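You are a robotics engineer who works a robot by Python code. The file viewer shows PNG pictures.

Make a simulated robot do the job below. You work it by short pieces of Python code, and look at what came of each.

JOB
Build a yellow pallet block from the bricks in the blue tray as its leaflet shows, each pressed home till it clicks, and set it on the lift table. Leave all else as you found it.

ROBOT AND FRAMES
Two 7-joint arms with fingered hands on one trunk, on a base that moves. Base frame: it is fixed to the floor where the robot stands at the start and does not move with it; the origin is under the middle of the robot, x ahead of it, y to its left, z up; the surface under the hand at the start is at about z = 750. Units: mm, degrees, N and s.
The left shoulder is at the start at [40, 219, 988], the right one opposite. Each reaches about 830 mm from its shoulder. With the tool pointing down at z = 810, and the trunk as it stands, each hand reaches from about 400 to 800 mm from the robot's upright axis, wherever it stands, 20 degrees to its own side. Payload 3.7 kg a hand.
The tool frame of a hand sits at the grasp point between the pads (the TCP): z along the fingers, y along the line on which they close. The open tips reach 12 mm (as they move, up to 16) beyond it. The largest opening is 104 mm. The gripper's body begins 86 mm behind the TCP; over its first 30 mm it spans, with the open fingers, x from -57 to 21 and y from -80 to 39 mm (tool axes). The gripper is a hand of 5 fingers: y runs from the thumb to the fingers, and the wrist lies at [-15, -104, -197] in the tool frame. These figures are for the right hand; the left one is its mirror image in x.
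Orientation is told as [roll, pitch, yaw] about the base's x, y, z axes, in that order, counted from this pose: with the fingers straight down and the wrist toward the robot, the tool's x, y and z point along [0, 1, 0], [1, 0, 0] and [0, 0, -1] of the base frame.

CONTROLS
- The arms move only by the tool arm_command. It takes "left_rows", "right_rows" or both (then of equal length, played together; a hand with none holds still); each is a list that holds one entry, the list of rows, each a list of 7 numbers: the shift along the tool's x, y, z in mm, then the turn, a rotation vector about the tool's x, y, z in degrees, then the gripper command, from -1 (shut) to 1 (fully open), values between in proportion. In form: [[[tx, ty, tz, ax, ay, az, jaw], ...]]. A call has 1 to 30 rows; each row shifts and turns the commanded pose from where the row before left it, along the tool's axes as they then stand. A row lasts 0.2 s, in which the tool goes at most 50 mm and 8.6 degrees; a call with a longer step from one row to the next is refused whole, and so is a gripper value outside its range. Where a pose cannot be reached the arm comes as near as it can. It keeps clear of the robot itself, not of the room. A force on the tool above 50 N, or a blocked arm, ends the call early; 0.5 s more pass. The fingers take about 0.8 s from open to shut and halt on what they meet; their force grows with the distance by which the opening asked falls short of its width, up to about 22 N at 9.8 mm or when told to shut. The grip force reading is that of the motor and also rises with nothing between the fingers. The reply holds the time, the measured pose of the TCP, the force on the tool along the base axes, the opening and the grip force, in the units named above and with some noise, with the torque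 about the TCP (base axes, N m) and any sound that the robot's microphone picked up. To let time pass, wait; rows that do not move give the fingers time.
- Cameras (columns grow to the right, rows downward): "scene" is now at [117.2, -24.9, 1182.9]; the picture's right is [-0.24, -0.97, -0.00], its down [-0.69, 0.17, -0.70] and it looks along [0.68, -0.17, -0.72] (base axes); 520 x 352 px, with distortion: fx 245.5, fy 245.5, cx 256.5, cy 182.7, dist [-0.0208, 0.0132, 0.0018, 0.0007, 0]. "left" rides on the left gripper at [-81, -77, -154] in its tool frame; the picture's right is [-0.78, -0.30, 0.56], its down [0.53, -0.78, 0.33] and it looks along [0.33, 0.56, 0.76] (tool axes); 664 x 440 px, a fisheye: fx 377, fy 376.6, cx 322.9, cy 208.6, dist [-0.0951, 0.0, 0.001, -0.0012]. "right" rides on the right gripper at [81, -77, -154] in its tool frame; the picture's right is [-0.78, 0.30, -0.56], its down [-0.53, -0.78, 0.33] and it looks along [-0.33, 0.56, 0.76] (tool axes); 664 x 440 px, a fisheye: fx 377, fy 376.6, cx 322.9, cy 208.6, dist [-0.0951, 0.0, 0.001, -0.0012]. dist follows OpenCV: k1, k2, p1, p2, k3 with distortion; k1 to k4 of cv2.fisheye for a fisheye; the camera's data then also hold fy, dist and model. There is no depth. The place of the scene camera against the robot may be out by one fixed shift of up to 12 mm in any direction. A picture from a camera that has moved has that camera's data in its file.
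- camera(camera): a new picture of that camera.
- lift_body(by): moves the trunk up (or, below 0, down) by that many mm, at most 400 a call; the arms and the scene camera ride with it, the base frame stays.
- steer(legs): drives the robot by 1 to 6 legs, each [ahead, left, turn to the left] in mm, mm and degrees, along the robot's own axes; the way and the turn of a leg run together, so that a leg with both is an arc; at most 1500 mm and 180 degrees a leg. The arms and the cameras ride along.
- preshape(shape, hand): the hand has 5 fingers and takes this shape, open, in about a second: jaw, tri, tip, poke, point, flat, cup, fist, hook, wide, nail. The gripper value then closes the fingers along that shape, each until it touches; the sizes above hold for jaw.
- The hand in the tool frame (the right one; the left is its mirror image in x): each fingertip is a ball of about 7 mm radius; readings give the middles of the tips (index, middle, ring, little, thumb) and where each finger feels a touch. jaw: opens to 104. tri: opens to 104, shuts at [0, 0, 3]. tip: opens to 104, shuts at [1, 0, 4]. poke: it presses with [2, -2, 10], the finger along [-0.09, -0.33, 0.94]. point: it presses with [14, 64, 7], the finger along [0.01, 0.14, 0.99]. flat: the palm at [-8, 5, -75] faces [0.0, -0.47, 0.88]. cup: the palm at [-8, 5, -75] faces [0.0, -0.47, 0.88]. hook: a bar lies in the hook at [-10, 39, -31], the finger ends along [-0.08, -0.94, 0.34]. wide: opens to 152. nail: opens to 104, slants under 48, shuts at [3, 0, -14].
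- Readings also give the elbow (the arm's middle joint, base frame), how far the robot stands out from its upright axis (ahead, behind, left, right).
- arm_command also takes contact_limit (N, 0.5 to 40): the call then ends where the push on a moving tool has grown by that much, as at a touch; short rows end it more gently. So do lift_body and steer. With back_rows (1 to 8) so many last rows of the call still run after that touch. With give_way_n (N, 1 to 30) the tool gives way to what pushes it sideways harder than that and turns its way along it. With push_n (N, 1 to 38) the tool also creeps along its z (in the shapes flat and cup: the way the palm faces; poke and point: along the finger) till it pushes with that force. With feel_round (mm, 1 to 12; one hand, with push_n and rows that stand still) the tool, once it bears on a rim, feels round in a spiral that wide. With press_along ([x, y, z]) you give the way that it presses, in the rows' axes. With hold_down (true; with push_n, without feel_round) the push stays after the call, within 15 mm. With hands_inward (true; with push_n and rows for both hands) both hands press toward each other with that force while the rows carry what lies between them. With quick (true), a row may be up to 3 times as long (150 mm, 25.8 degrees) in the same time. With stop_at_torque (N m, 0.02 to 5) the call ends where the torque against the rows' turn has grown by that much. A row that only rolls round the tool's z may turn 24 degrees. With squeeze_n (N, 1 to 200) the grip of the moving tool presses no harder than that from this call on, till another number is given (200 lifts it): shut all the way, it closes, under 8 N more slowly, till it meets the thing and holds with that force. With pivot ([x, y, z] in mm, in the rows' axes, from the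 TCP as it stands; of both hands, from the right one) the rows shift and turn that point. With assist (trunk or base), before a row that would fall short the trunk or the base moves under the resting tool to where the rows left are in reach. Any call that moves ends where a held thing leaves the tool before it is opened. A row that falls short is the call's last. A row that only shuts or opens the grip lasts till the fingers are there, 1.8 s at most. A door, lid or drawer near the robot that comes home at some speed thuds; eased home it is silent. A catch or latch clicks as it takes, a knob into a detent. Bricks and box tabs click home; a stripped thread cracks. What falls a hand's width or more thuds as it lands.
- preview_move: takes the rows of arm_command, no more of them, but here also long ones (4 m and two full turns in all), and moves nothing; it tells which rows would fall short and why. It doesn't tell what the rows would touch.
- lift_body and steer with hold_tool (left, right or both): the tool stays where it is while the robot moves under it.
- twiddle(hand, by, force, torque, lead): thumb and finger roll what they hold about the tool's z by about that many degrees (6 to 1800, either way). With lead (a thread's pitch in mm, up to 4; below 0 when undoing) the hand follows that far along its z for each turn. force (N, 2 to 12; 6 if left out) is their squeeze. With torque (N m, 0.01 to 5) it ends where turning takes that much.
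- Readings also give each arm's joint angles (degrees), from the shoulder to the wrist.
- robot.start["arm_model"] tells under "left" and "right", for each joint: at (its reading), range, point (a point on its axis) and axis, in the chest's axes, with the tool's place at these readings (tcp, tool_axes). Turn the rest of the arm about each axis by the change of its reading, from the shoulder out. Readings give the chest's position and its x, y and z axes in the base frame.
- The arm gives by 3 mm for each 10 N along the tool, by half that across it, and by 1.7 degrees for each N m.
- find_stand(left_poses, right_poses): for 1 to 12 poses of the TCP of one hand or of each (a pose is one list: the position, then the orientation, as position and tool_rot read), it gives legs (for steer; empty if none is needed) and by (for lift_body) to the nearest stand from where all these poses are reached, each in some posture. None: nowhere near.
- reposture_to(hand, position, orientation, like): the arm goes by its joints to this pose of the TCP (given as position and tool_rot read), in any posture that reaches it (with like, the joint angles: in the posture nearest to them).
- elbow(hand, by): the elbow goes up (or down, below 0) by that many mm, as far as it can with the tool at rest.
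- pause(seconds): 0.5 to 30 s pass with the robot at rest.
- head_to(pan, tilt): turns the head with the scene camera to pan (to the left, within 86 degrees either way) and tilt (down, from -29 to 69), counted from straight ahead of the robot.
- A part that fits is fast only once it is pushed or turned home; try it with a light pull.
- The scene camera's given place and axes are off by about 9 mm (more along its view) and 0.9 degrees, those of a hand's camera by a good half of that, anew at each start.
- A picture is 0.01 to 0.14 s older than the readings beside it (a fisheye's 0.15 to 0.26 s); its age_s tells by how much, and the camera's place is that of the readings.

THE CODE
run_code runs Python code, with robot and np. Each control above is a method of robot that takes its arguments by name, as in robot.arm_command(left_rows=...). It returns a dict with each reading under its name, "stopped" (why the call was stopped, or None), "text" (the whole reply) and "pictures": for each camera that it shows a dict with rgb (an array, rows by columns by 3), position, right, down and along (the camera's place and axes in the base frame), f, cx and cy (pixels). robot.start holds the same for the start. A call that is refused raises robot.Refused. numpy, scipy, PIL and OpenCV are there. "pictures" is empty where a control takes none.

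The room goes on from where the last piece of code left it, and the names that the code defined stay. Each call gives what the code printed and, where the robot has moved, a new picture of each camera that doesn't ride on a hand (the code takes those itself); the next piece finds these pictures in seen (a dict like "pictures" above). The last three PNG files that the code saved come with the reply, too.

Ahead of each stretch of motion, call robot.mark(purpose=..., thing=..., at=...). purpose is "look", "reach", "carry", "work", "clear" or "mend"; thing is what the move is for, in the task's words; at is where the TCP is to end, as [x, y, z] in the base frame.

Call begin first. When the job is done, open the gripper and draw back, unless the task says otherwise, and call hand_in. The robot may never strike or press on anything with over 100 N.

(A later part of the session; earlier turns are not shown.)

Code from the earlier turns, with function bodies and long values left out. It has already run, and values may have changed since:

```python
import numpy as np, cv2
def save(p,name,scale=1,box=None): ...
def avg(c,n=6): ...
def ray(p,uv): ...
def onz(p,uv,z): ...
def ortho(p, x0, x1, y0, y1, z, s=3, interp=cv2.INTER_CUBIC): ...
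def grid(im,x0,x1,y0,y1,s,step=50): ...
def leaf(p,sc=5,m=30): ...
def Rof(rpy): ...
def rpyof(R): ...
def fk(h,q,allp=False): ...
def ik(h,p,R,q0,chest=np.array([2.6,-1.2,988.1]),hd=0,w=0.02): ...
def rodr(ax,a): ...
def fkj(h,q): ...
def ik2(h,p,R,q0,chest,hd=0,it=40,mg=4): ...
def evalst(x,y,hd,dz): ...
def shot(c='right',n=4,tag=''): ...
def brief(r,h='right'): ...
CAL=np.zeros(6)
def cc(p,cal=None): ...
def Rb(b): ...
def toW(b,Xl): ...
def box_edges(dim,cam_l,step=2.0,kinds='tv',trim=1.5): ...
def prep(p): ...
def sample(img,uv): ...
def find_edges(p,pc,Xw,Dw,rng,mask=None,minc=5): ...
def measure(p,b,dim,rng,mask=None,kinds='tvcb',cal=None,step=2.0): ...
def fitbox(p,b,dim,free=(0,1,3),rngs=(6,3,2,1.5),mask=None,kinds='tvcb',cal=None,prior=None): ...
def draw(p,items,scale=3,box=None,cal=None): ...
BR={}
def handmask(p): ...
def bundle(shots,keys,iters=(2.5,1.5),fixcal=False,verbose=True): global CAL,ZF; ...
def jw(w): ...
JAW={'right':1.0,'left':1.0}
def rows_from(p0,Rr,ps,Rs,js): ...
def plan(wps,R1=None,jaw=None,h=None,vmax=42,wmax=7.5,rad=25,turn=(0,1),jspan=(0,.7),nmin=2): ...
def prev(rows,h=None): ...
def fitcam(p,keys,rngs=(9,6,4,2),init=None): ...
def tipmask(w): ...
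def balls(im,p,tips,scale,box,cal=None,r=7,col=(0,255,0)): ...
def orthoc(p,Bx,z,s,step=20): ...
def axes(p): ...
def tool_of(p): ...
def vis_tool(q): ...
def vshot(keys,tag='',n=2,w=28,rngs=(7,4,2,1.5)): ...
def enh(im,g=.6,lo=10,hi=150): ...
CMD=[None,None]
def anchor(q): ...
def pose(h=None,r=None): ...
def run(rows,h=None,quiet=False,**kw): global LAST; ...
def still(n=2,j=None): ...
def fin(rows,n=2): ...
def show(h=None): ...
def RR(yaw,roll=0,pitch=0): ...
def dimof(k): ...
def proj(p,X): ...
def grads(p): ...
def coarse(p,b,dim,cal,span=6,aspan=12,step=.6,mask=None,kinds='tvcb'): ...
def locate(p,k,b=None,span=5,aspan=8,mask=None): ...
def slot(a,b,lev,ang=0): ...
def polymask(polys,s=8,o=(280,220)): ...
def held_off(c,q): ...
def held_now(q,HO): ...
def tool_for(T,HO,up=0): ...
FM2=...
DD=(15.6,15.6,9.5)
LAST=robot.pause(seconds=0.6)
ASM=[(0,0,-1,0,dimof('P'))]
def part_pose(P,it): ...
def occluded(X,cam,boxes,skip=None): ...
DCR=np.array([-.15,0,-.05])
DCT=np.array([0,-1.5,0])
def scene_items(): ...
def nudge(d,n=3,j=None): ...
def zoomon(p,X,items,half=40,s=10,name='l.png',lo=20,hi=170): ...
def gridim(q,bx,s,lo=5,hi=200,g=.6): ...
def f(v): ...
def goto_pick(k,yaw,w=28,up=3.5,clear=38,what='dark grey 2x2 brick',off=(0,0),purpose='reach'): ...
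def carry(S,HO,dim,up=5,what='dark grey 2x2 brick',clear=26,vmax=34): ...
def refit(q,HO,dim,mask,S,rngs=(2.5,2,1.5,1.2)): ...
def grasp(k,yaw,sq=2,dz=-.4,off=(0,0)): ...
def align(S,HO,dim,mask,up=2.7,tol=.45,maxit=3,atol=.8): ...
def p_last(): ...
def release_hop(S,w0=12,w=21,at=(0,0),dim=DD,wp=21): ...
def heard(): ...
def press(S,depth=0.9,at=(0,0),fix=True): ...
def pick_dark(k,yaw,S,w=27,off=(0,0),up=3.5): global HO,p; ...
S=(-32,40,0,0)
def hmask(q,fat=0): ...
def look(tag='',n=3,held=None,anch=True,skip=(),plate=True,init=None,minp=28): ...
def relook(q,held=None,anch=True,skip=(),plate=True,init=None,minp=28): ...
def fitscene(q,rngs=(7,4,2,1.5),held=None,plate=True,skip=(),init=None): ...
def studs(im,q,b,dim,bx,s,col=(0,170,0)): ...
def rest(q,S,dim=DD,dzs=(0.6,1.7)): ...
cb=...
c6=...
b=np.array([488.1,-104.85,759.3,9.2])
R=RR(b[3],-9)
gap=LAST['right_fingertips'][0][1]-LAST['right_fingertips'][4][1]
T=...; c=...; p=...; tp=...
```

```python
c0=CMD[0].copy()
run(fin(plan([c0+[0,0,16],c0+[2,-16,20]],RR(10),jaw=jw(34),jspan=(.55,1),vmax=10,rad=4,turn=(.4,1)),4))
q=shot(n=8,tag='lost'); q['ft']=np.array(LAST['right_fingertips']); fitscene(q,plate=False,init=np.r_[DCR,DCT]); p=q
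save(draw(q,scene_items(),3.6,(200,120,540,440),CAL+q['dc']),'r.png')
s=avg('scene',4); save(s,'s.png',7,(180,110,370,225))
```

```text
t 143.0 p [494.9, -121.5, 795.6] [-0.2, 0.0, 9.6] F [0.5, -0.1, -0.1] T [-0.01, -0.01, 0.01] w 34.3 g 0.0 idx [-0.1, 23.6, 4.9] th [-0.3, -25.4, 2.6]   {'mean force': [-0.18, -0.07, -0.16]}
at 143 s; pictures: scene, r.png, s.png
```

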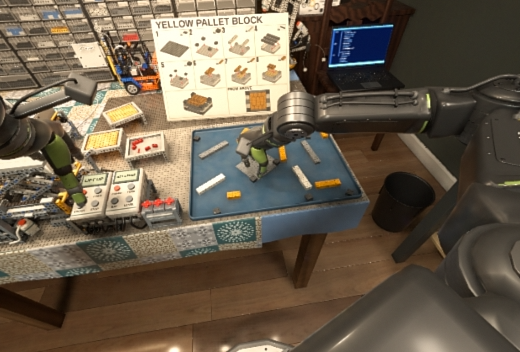

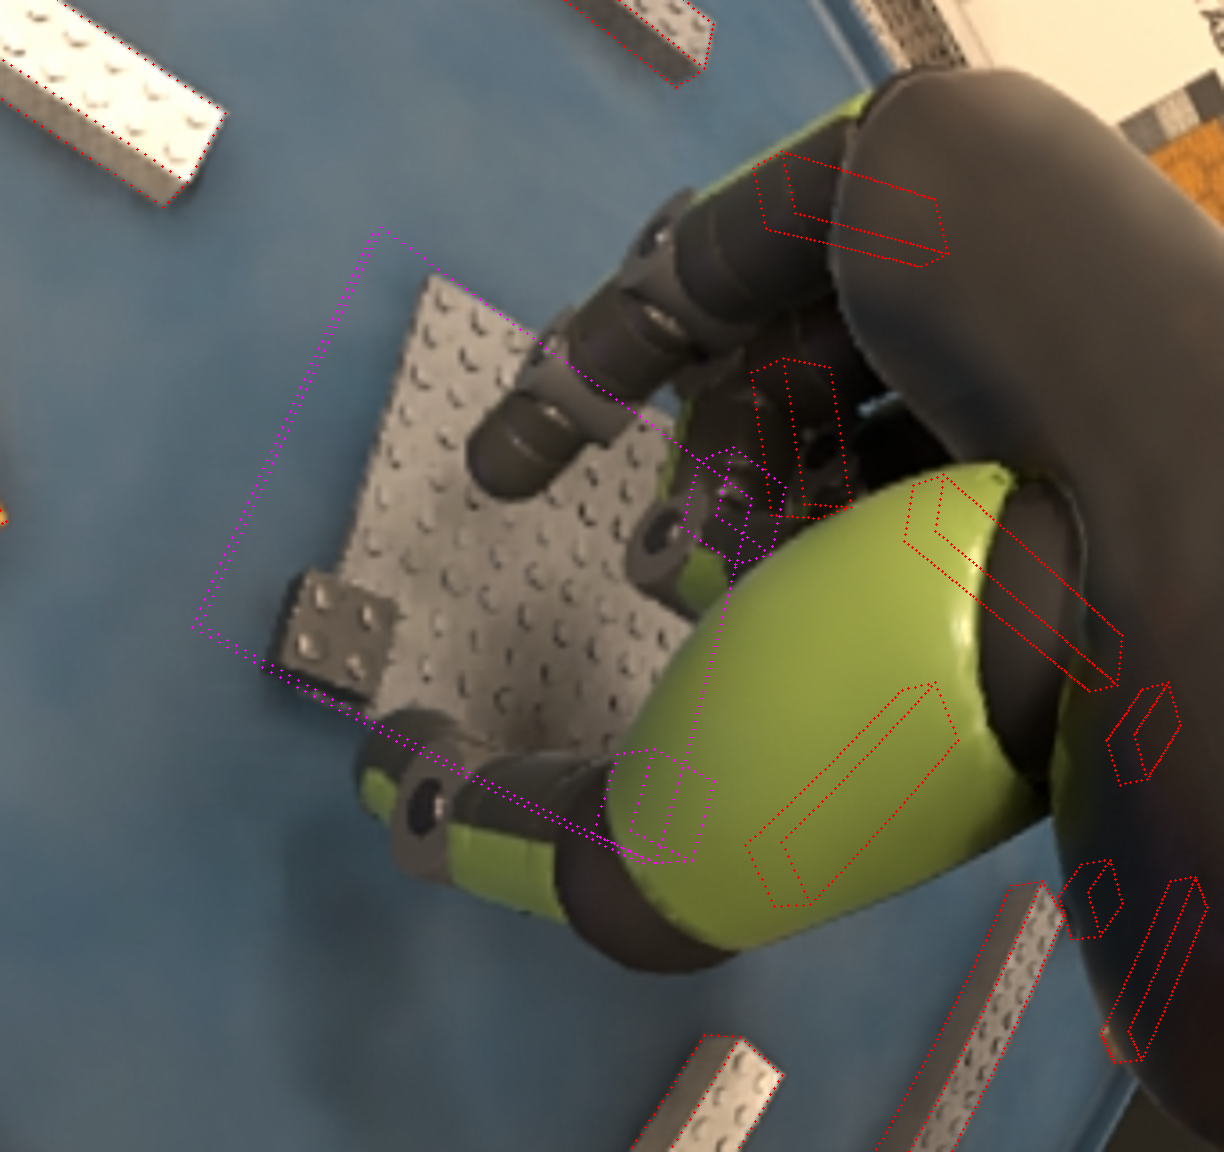

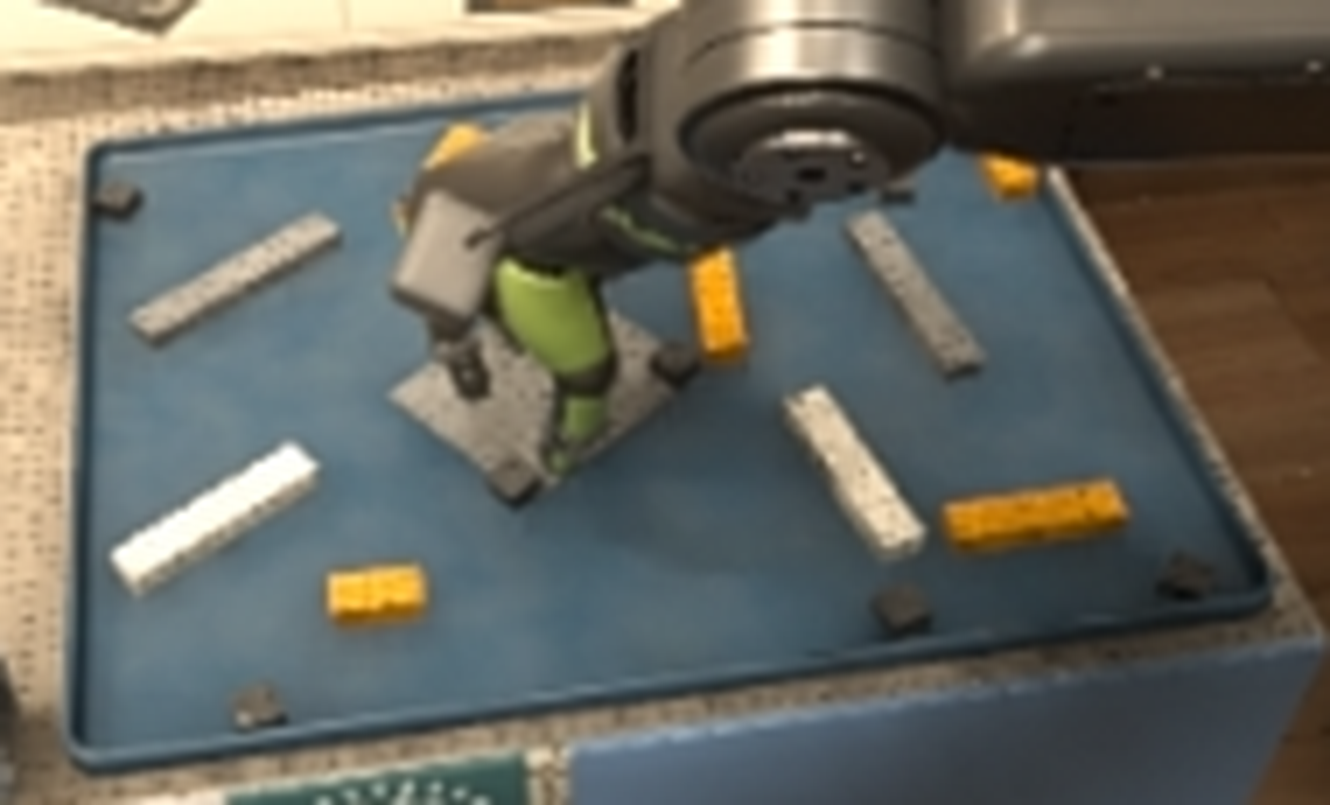

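```python
c,s=coarse(p,BR['P']+[2,-18,0,4],dimof('P'),CAL+p['dc'],7,4,.7,hmask(p,3),'tc'); print(c,s); BR['P']=c
relook(p); T=slot(*S)
c,s=coarse(p,np.r_[toW(T,np.array([0,8,.3])),T[3],-3,0],DD,CAL+p['dc'],3,6,.4,hmask(p,-2))
for z in (758.8,759.5,760.2):
    c6,e,n=fitbox(p,np.r_[c[:2],z,c[3:]],DD,free=(0,1,3,4,5),cal=CAL+p['dc'],rngs=(2.5,2,1.5,1.2),mask=hmask(p,-2),prior=np.array([0,0,0,.01,.01])); d=Rb(T).T@(c6[:3]-T[:3]); print(c6.round(2),d.round(2),round(e,2),n,T[3])
bx=(255,185,375,335); im=draw(p,[(BR['P'],dimof('P'),(255,0,255)),(c6,DD)],7,bx,CAL+p['dc'])
save(np.concatenate([draw(p,[],7,bx),studs(im,p,BR['P'],dimof('P'),bx,7)],1),'r.png')
```

```text
[ 532.25670374 -161.61589529  755.6          12.9354168 ] 4.0962877010506284
lost vis [ 493.12 -126.73  796.88] [-0.26  0.04  9.76] plate d [ 0.15 -0.46  0.96] n (433, 50) med 0.16   vis-cmd [ 0.69 -0.08  0.76] [-0.26 -0.01 -0.24]
[ 490.1  -123.58  758.8    15.37  -10.03   -1.66] [ 0.17  7.53 -0.  ] 0.17 48 13.899613346130097
[ 489.74 -123.33  759.5    15.26  -10.09   -1.54] [-0.11  7.85  0.7 ] 0.2 48 13.899613346130097
[ 489.39 -123.09  760.2    15.08  -10.2    -1.3 ] [-0.4   8.17  1.4 ] 0.18 48 13.899613346130097
at 143 s; pictures: r.png
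```

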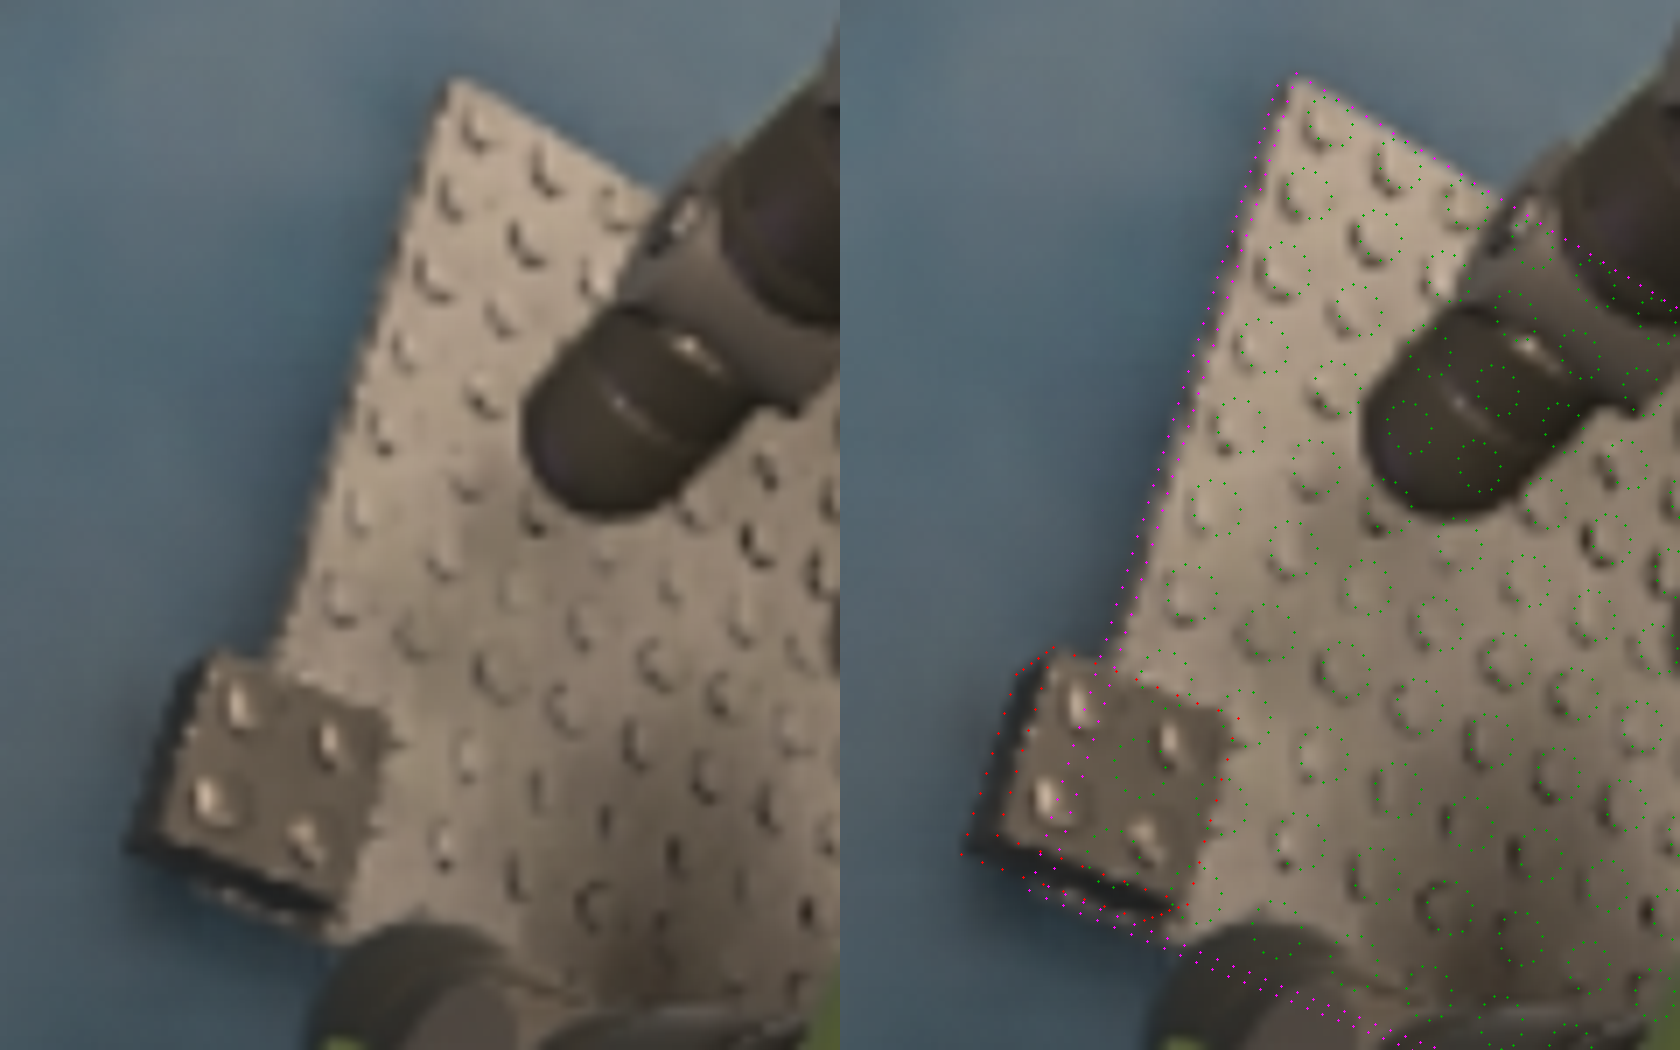

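```python
b=np.array([489.8,-123.4,759.3,15.0]); R=RR(b[3]-2,-9)
tp=b[:3]-R@np.array([.2,-.7,11.7]); print(tp)
run(fin(plan([tp+[0,0,12],tp+[0,0,1.5]],R,jw(27),vmax=7,rad=3,turn=(0,.55)),4))
p=look('low',4,plate=False); print('brick in tool',(p['vR'].T@(b[:3]-p['vt'])).round(2))
zoomon(p,b,[(np.r_[b,-10,-1.5],DD)],40,8)
```

```text
[ 490.11477121 -121.65163585  770.88724048]
t 145.0 p [490.7, -117.5, 770.4] [-8.7, 0.2, 13.0] F [-0.1, 0.3, 0.5] T [0.0, -0.02, 0.02] w 28.6 g 0.0 idx [0.4, 19.9, 4.4] th [-0.4, -20.5, 2.9]   {'mean force': [-0.18, -0.12, 0.57]}
low vis [ 489.6  -121.46  770.9 ] [-8.69  0.3  13.07] plate d [-0.  0.  0.] n (449, 25) med 0.25 (plate kept)  vis-cmd [-0.52  0.19 -1.49] [0.23 0.36 0.07]
brick in tool [-0.16 -0.18 11.76]
at 145 s; pictures: scene, l.png
```

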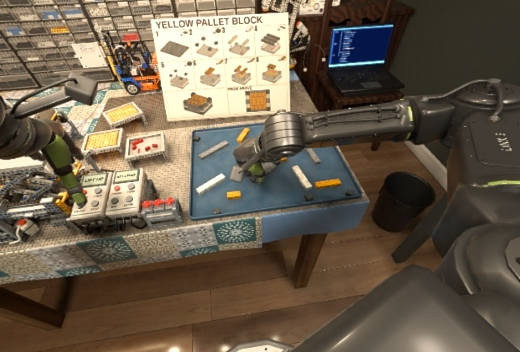

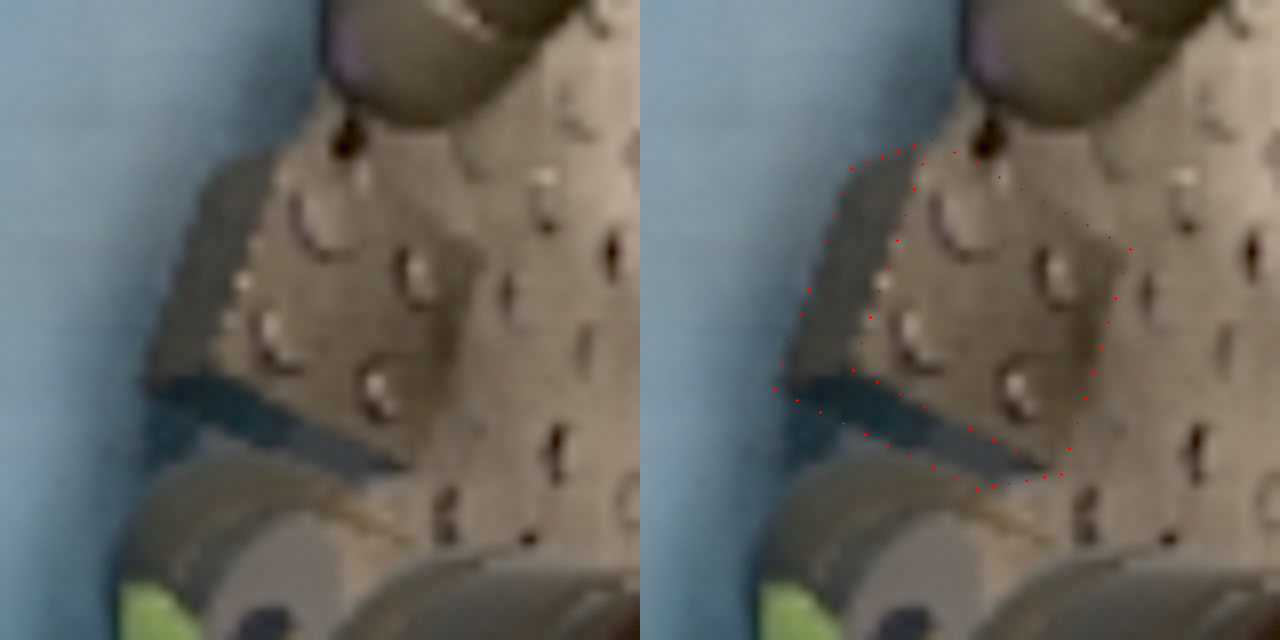

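```python
q=look('chk',8,anch=False)
b=np.array([489.8,-123.4,759.3,15])
zoomon(q,b,[(b,DD),(BR['P'],ASM[0][4],(255,0,255))],60,6,'l.png')
save(q,'r.png',1.5)
print(LAST['text'])
```

```text
chk vis [ 489.58 -121.46  770.93] [-8.68  0.31 13.07] plate d [-0.14  0.09 -0.08] n (449, 25) med 0.23 (plate kept)
time_s: 145.0
left_position: [515.4, 207.9, 932.7]
left_tool_rot: [0.1, 0.3, -0.1]
left_contact_force: [-1.0, -0.5, -0.1]
left_mean force: [0.02, 0.01, 0.23]
left_ft_torque: [0.01, 0.01, 0.01]
left_gripper_width: 103.6
left_gripper_force: 0.0
left_shape: jaw
left_fingertips: [[-6.3, 58.4, 2.7], [11.0, 58.3, 3.4], [28.0, 59.5, 0.6], [43.1, 56.8, -19.5], [-0.2, -59.4, 1.5]]
left_joint angles: [69.1, 20.4, -47.2, 110.6, 40.5, -114.6, 57.3]
left_elbow: [347.2, 443.9, 953.5]
right_position: [490.7, -117.5, 770.4]
right_tool_rot: [-8.7, 0.2, 13.0]
right_contact_force: [-0.1, 0.3, 0.5]
right_mean force: [-0.18, -0.12, 0.57]
right_ft_torque: [0.0, -0.02, 0.02]
right_gripper_width: 28.6
right_gripper_force: 0.0
right_shape: tip
right_fingertips: [[0.4, 19.9, 4.4], [-8.9, -3.6, -46.5], [-25.5, -7.1, -56.6], [-36.3, -7.7, -61.8], [-0.4, -20.5, 2.9]]
right_joint angles: [80.0, 63.2, -93.9, 121.0, 44.3, -63.3, 53.8]
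right_elbow: [218.7, -362.4, 1017.5]
right joints allow a turn about the tool's z of: [120.0, -210.0]
trunk travel left (down, up): [-282.0, 189.0]
robot x, y, heading: [19.6, 133.8, -0.1]
stands out: [571.0, 406.0, 387.0, 560.0]
chest position: [21.1, 130.3, 1045.0]
chest axes: [[1.0, -0.0019, -0.0016], [0.0019, 1.0, 0.001], [0.0016, -0.001, 1.0]]
head pan, tilt: [-30.0, 48.1]
at 145 s; pictures: l.png, r.png
```

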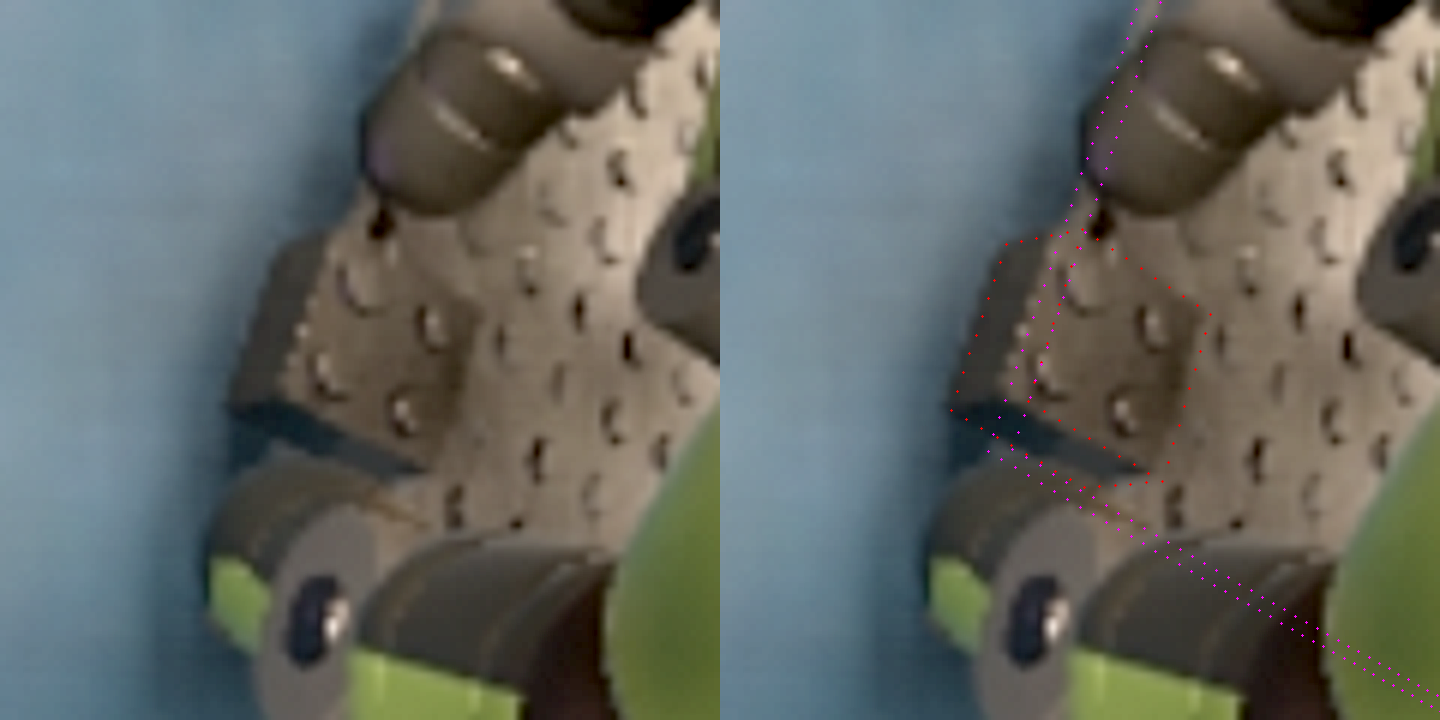

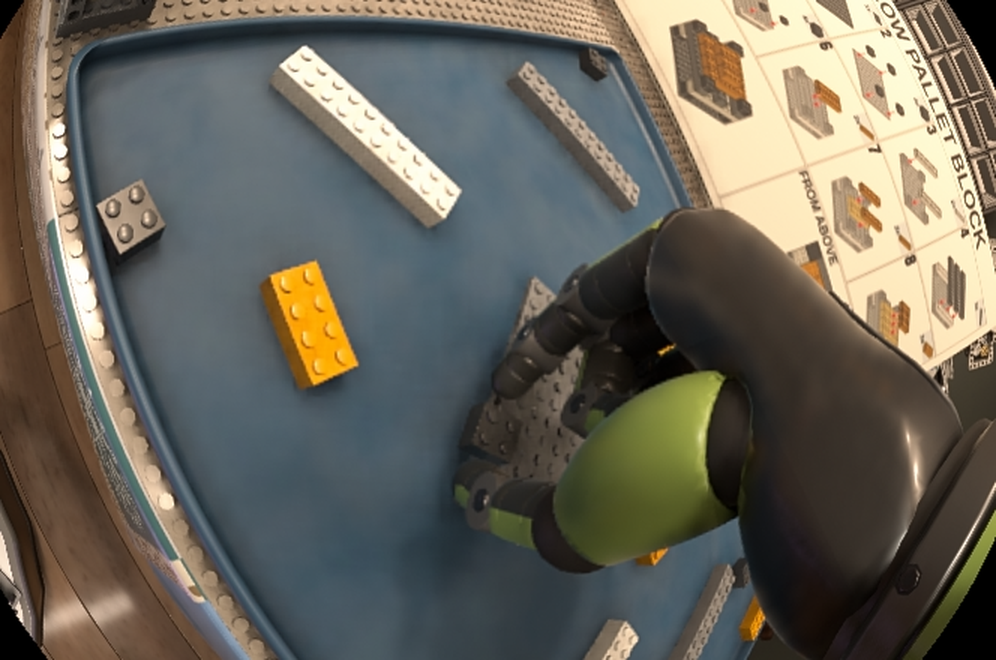

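```python
robot.mark(purpose='mend',thing='dark grey 2x2 brick',at=[490,-121,783])
run(still(4,-1),squeeze_n=2)
q=look('g',6,anch=False,plate=False)
zoomon(q,b,[(b,DD),(BR['P'],ASM[0][4],(255,0,255))],60,6,'l.png')
```

```text
t 146.8 p [491.5, -116.7, 772.1] [-8.6, 0.0, 13.3] F [0.5, 1.2, 7.1] T [0.07, -0.01, -0.05] w 4.1 g 2.2 idx [2.8, 5.5, 3.7] th [0.7, -8.0, 2.1]   {'mean force': [-0.12, 0.1, 2.11]}
g vis [ 490.11 -120.58  773.9 ] [-8.65  0.13 13.1 ] plate d [ 0.  0. -0.] n (480, 42) med 0.25 (plate kept)
at 147 s; pictures: scene, l.png
```

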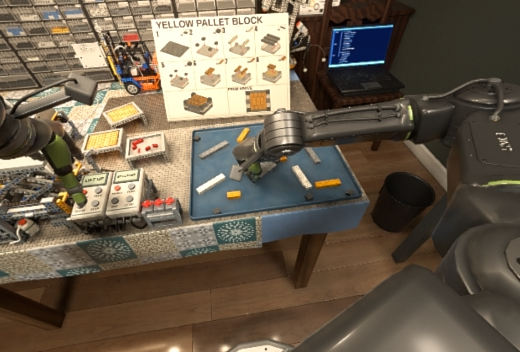

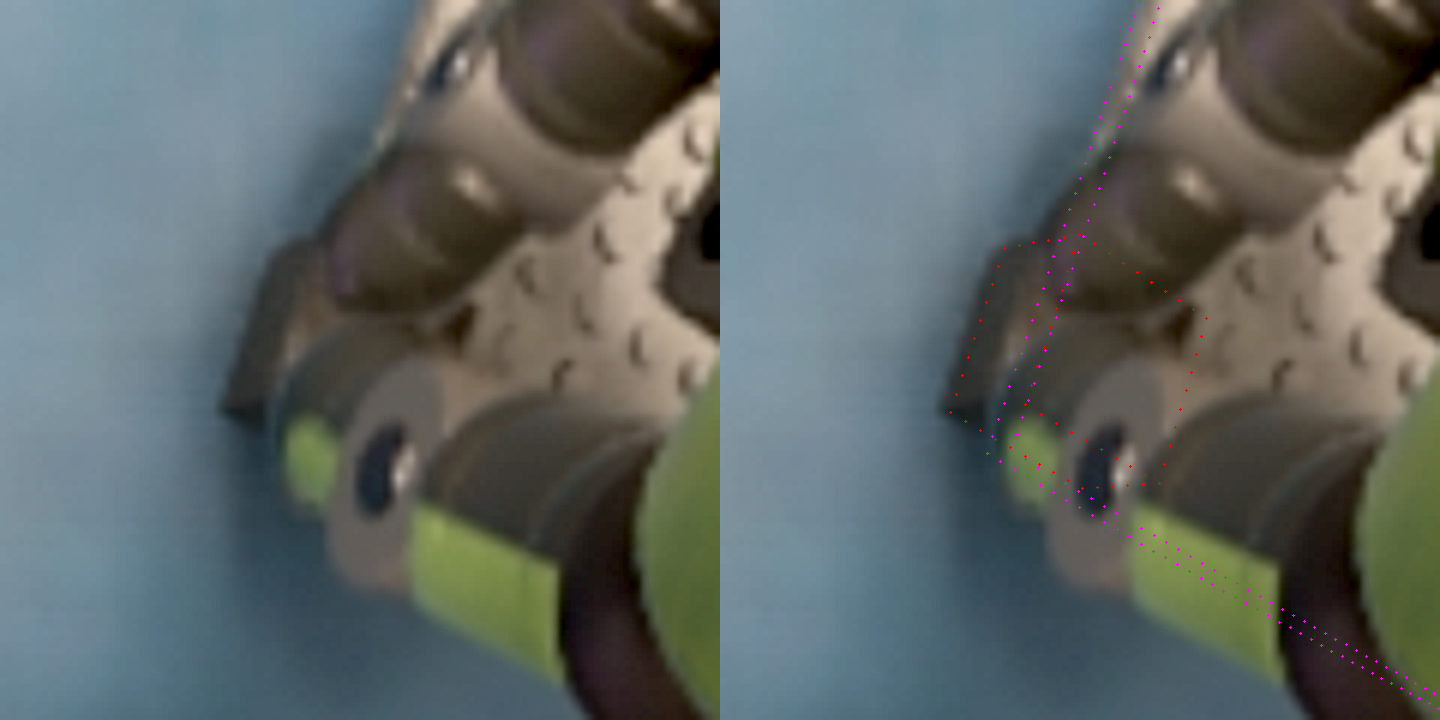

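```python
anchor(q)
R=RR(105,0,8); c0=CMD[0].copy()
tp=np.array([489.6,-121.5,771+16.])
rows=fin(plan([c0+[0,0,15],tp],R,jw(29),rad=2,turn=(.15,1),jspan=(.3,.7),vmax=8,wmax=8.3),4)
print(len(rows)); print(np.array(rows).round(2)[:6]); prev(rows)
rows=[nudge([0,0,6],0,-1)[0]]
print(rows)
```

```text
vis-cmd [0.52 0.88 3.  ] [ 0.08 -0.16  0.03]
20
[[-0.07 -0.   -0.46  0.    0.    0.   -1.  ]
 [-0.1  -0.   -0.67  0.    0.    0.   -1.  ]
 [-0.13 -0.   -0.85 -0.02  0.01 -2.64 -1.  ]
 [-0.15 -0.01 -1.   -0.05  0.01 -5.25 -1.  ]
 [-0.17 -0.02 -1.13 -0.06  0.01 -6.16 -0.98]
 [-0.18 -0.04 -1.22 -0.06  0.02 -6.9  -0.9 ]]
preview: every row is in reach
right fingertips at the last pose, as now bent (base frame): [[486.0, -113.0, 779.0], [496.0, -112.0, 835.0], [512.0, -111.0, 842.0], [524.0, -108.0, 849.0], [491.0, -125.0, 783.0]]
[[-0.902, -0.013, -5.932, 0, 0, 0, -1]]
at 147 s; pictures: scene
```

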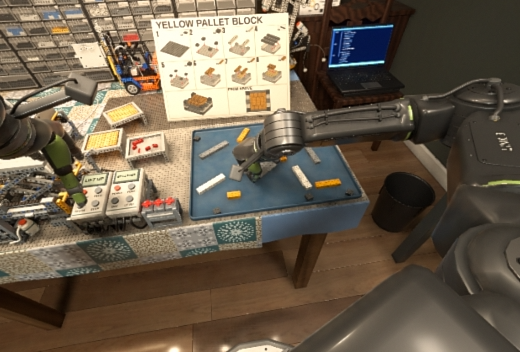

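```python
CMD[0]=CMD[0]-np.array([.52,.88,3.])
robot.mark(purpose='mend',thing='dark grey 2x2 brick',at=[490,-121,786])
r1=[nudge([0,0,6],0,-1)[0],nudge([0,0,8],0,-1)[0]]
sv=[CMD[0].copy(),CMD[1].copy()]
CMD[0]=CMD[0]+[0,0,14]
r2=plan([np.array([489.6,-121.5,786.])],R,jw(29),turn=(0,1),jspan=(.1,.6),wmax=8.4)
CMD[0],CMD[1]=sv
run(fin(r1+r2,4))
q=look('over',8)
zoomon(q,b,[(b,DD),(BR['P'],ASM[0][4],(255,0,255))],60,6,'l.png'); save(q,'r.png',1.5)
```

```text
t 151.2 p [490.8, -116.2, 784.7] [-0.2, 7.7, 104.8] F [0.4, 0.8, 0.6] T [0.01, -0.02, -0.01] w 28.8 g 0.1 idx [-0.8, 21.8, 3.9] th [0.3, -22.3, 3.1]   {'mean force': [-0.23, -0.11, -0.21]}
over vis [ 490.33 -119.83  786.46] [ -0.41   7.96 104.73] plate d [-0.67 -0.14  0.72] n (311, 74) med 0.15   vis-cmd [0.73 1.67 0.46] [ 0.14 -0.38 -0.21]
at 151 s; pictures: scene, l.png, r.png
```

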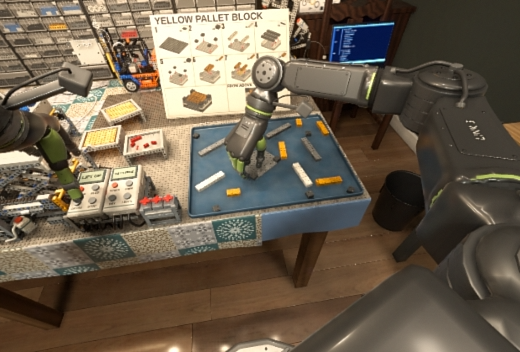

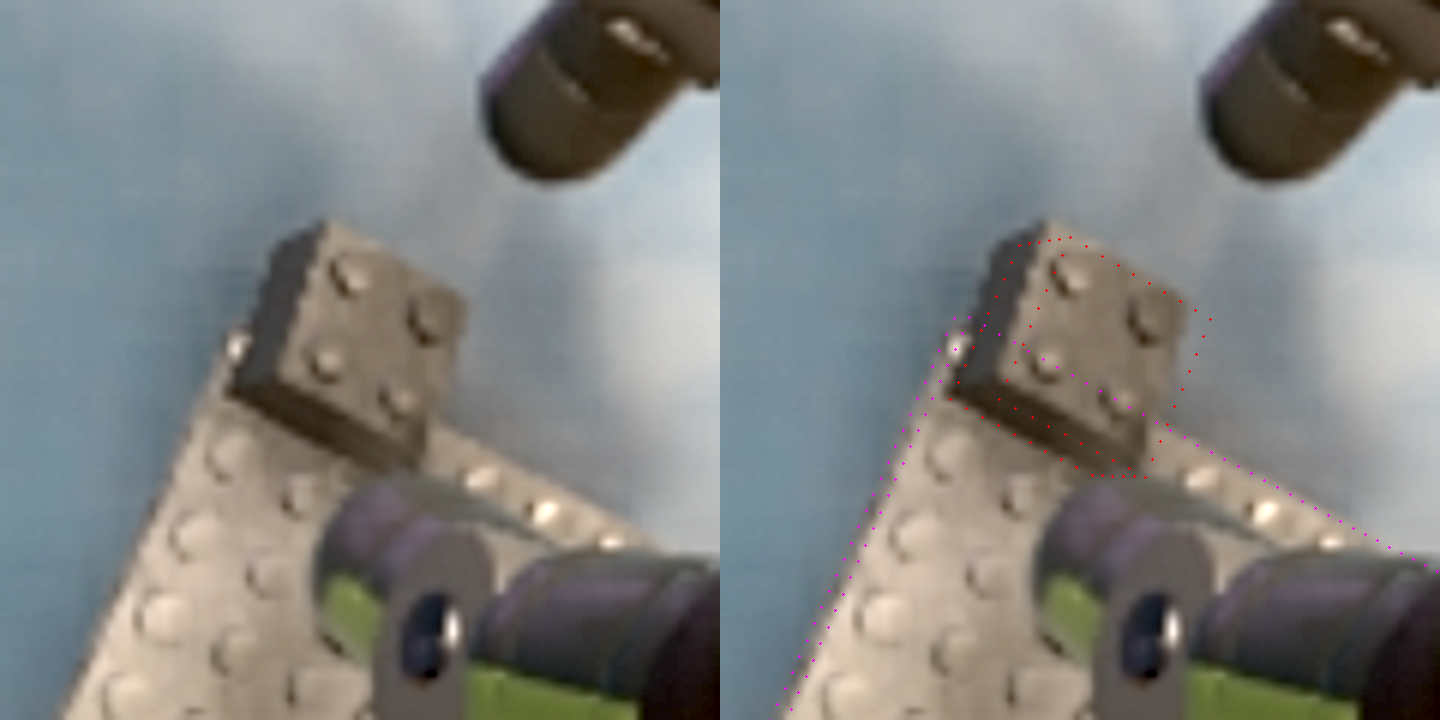

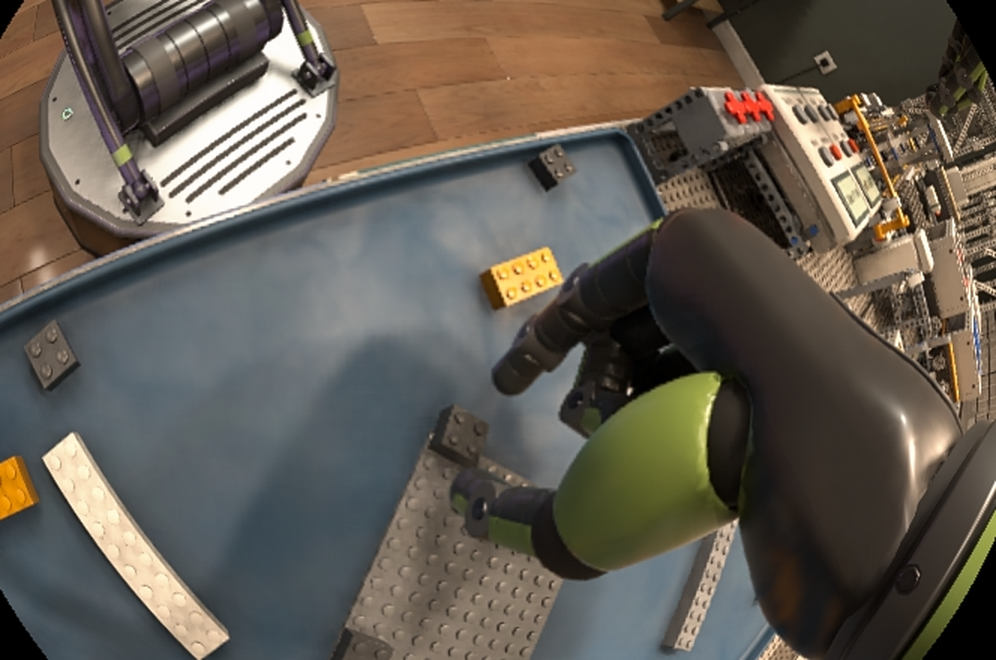

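```python
c0_,s=coarse(q,b,DD,CAL+q['dc'],4,10,.4,hmask(q,-3)); print(c0_,s)
c6=np.r_[c0_,0,0]
c,e,n=fitbox(q,c6,DD,free=(0,1,2,3,4,5),cal=CAL+q['dc'],rngs=(3,2,1.5,1.2),mask=hmask(q,-3),prior=np.array([0,0,.3,0,.02,.02])); print(c.round(2),e,n)
print('in plate',(Rb(BR['P']).T@(c[:3]-BR['P'][:3])).round(2))
u=proj(cc(q,CAL+q['dc']),c[:3]+[0,0,5]).round().astype(int); bx=(u[0]-50,u[1]-40,u[0]+50,u[1]+60)
im=enh(draw(q,[(c,DD),(BR['P'],ASM[0][4],(255,0,255))],9,bx,CAL+q['dc']),.7,20,170); im=np.ascontiguousarray(im.astype(np.uint8))
studs(im,q,BR['P'],ASM[0][4],bx,9); studs(im,q,c,DD,bx,9,(0,0,255)); save(im,'l.png')
```

```text
[ 487.8        -123.          759.3          13.81473531] 8.905441026356591
[ 488.62 -124.05  758.73   14.92  -10.64   -0.55] 0.15591633743574965 43
in plate [-32.09  47.81   3.13]
at 151 s; pictures: l.png
```

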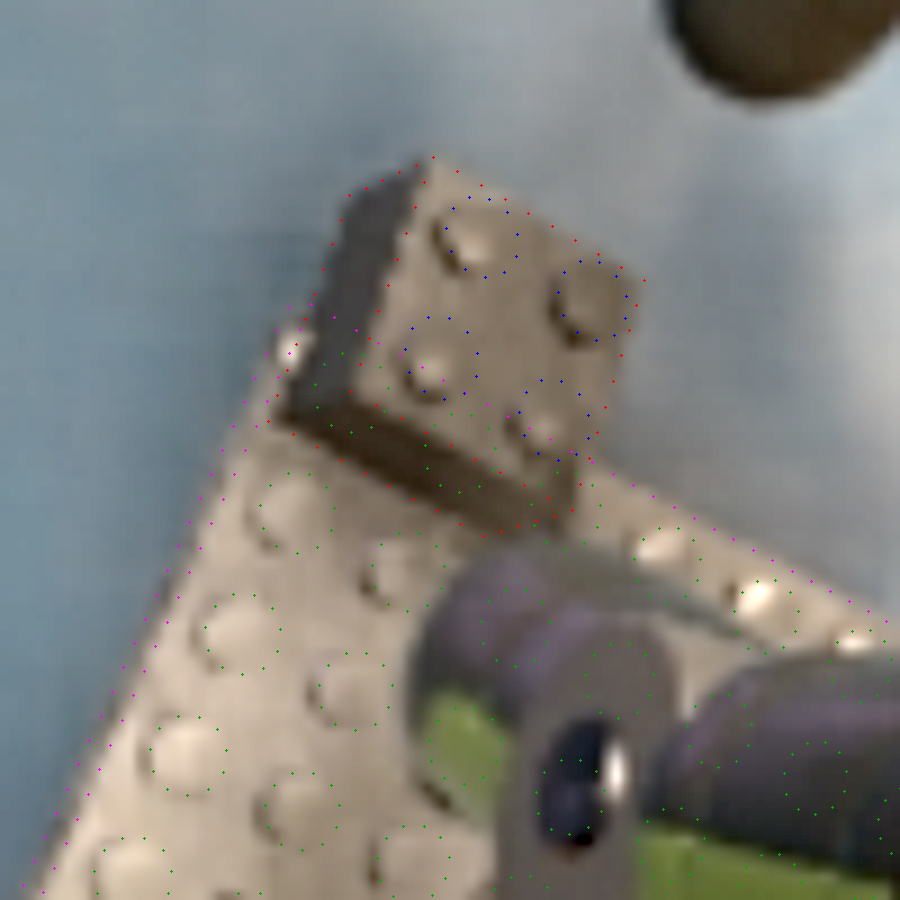

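```python
cb=c.copy()
M=toW(cb,np.array([0,0,8.2])); R=RR(104.9,0,8.5)
tp=M-R@np.array([.4,-.4,3.6]); print(tp)
tp[2]=770.6
rows=fin(plan([tp+[0,0,6],tp],R,jw(23),vmax=5,rad=2,turn=(0,.5),jspan=(0,.5)),4)
run(rows)
q=look('low',8,anch=False)
t,Rt=vis_tool(q); print('err',(t-tp).round(2))
c,e,n=fitbox(q,cb,DD,free=(0,1,3),cal=CAL+q['dc'],rngs=(2,1.5,1.2),mask=hmask(q,-3)); print(c.round(2),e,n, held_off(c,q))
zoomon(q,cb,[(c,DD),(BR['P'],ASM[0][4],(255,0,255))],60,6,'l.png')
```

```text
[ 488.30207926 -121.61078973  770.29073976]
t 153.1 p [487.8, -118.0, 769.7] [0.4, 8.3, 105.4] F [-0.3, -0.7, -0.8] T [0.05, 0.01, 0.02] w 25.8 g 0.1 idx [1.1, 18.9, 4.2] th [-0.7, -19.9, 3.9]   {'mean force': [-0.01, 0.04, 0.07]}
low vis [ 487.81 -122.27  770.66] [  0.29   8.5  105.3 ] plate d [ 0.38 -0.86  0.53] n (255, 63) med 0.13 
err [-0.49 -0.66  0.06]
[ 488.63 -123.93  758.73   15.14  -10.64   -0.55] 0.2075358416703725 43 (array([-0.40943845, -0.02775685, 12.06156262]), np.float64(-90.16337043876561))
at 153 s; pictures: scene, l.png
```

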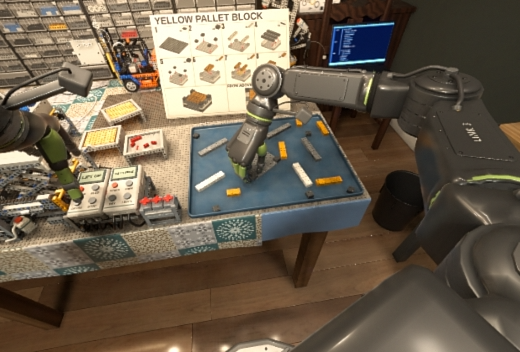

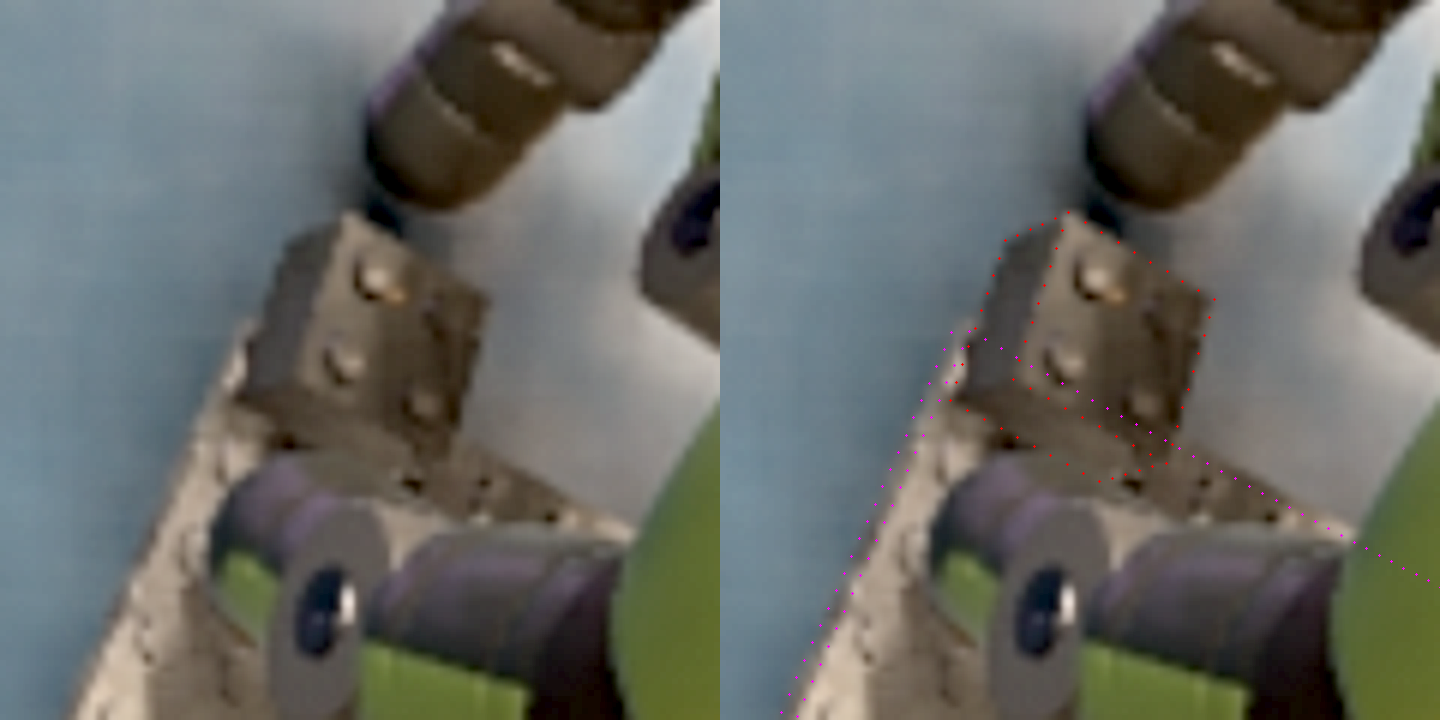

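```python
run([[-.8,0,.7,0,0,0,JAW['right']]]+still(2),quiet=True)
run(still(4,-1),squeeze_n=2)
q=look('g',8,anch=False)
c,e,n=fitbox(q,cb,DD,free=(0,1,3),cal=CAL+q['dc'],rngs=(2,1.5,1.2),mask=FM2); print(c.round(2),e,n, held_off(c,q))
zoomon(q,cb,[(c,DD),(BR['P'],ASM[0][4],(255,0,255))],60,6,'l.png')
```

```text
t 155.6 p [489.3, -119.1, 769.1] [0.5, 8.3, 105.2] F [0.2, 0.1, 1.7] T [-0.05, 0.03, 0.02] w 2.4 g 2.1 idx [1.5, 10.6, 5.0] th [-0.3, -11.6, 1.9]   {'mean force': [-0.01, 0.14, 0.97], 'touch': [[1.1, 8.9, 4.5], None, None, None, [-0.1, -8.3, 4.6]]}
g vis [ 488.68 -122.19  770.26] [  0.25   8.53 105.28] plate d [-0.18  0.83  0.22] n (274, 78) med 0.13 
[ 488.62 -124.44  758.73   16.07  -10.64   -0.55] 0.17938536932004842 23 (array([ 0.59932177, -0.42402439, 11.7224028 ]), np.float64(-89.20605707851017))
at 156 s; pictures: scene, l.png
```

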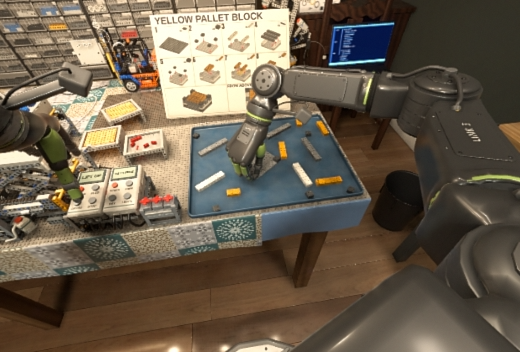

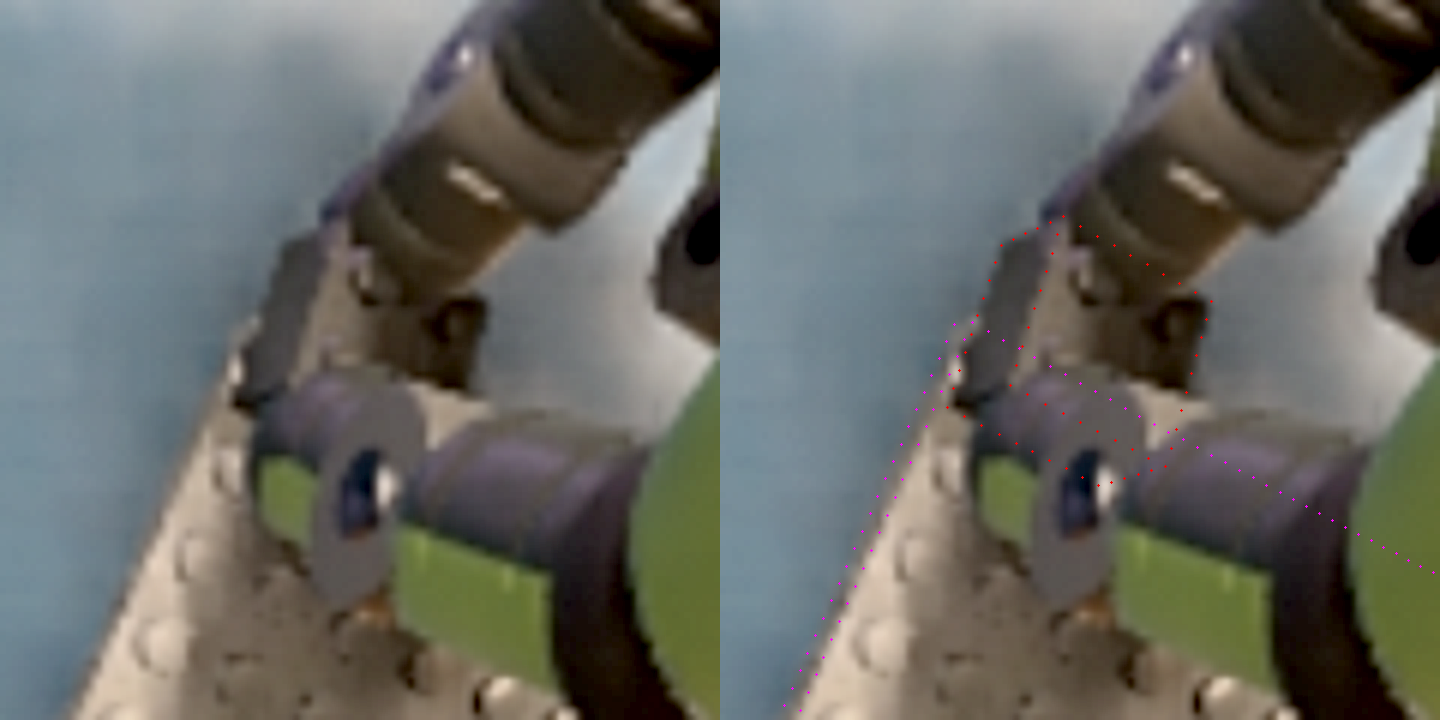

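```python
HO=held_off(c,q); anchor(q); qg=q
run([nudge([0,0,2],0)[0],nudge([0,0,3],0)[0]]+still(3))
q=look('up',8,(HO,DD),plate=False)
hb=held_now(q,HO); hb=np.r_[hb,cb[4:]]
zoomon(q,cb,[(hb,DD),(BR['P'],ASM[0][4],(255,0,255))],60,6,'l.png')
save(draw(q,scene_items(),2,None,CAL+q['dc']),'r.png')
```

```text
vis-cmd [-0.42 -0.68  0.35] [-0.09  0.23  0.34]
t 156.7 p [488.6, -118.3, 773.7] [0.4, 8.4, 105.4] F [-0.2, -0.1, 0.1] T [0.03, 0.06, -0.02] w 2.4 g 2.3 idx [1.5, 10.6, 5.0] th [-0.3, -11.6, 1.9]   {'mean force': [-0.17, 0.14, 0.04], 'touch': [[1.1, 8.3, 5.2], None, None, None, [0.0, -7.3, 3.3]]}
up vis [ 488.15 -121.51  774.89] [  0.27   8.56 105.31] plate d [-0. -0.  0.] n (282, 57) med 0.15 (plate kept)  vis-cmd [-0.53  0.68 -0.37] [-0.03  0.01  0.03]
at 157 s; pictures: scene, l.png, r.png
```

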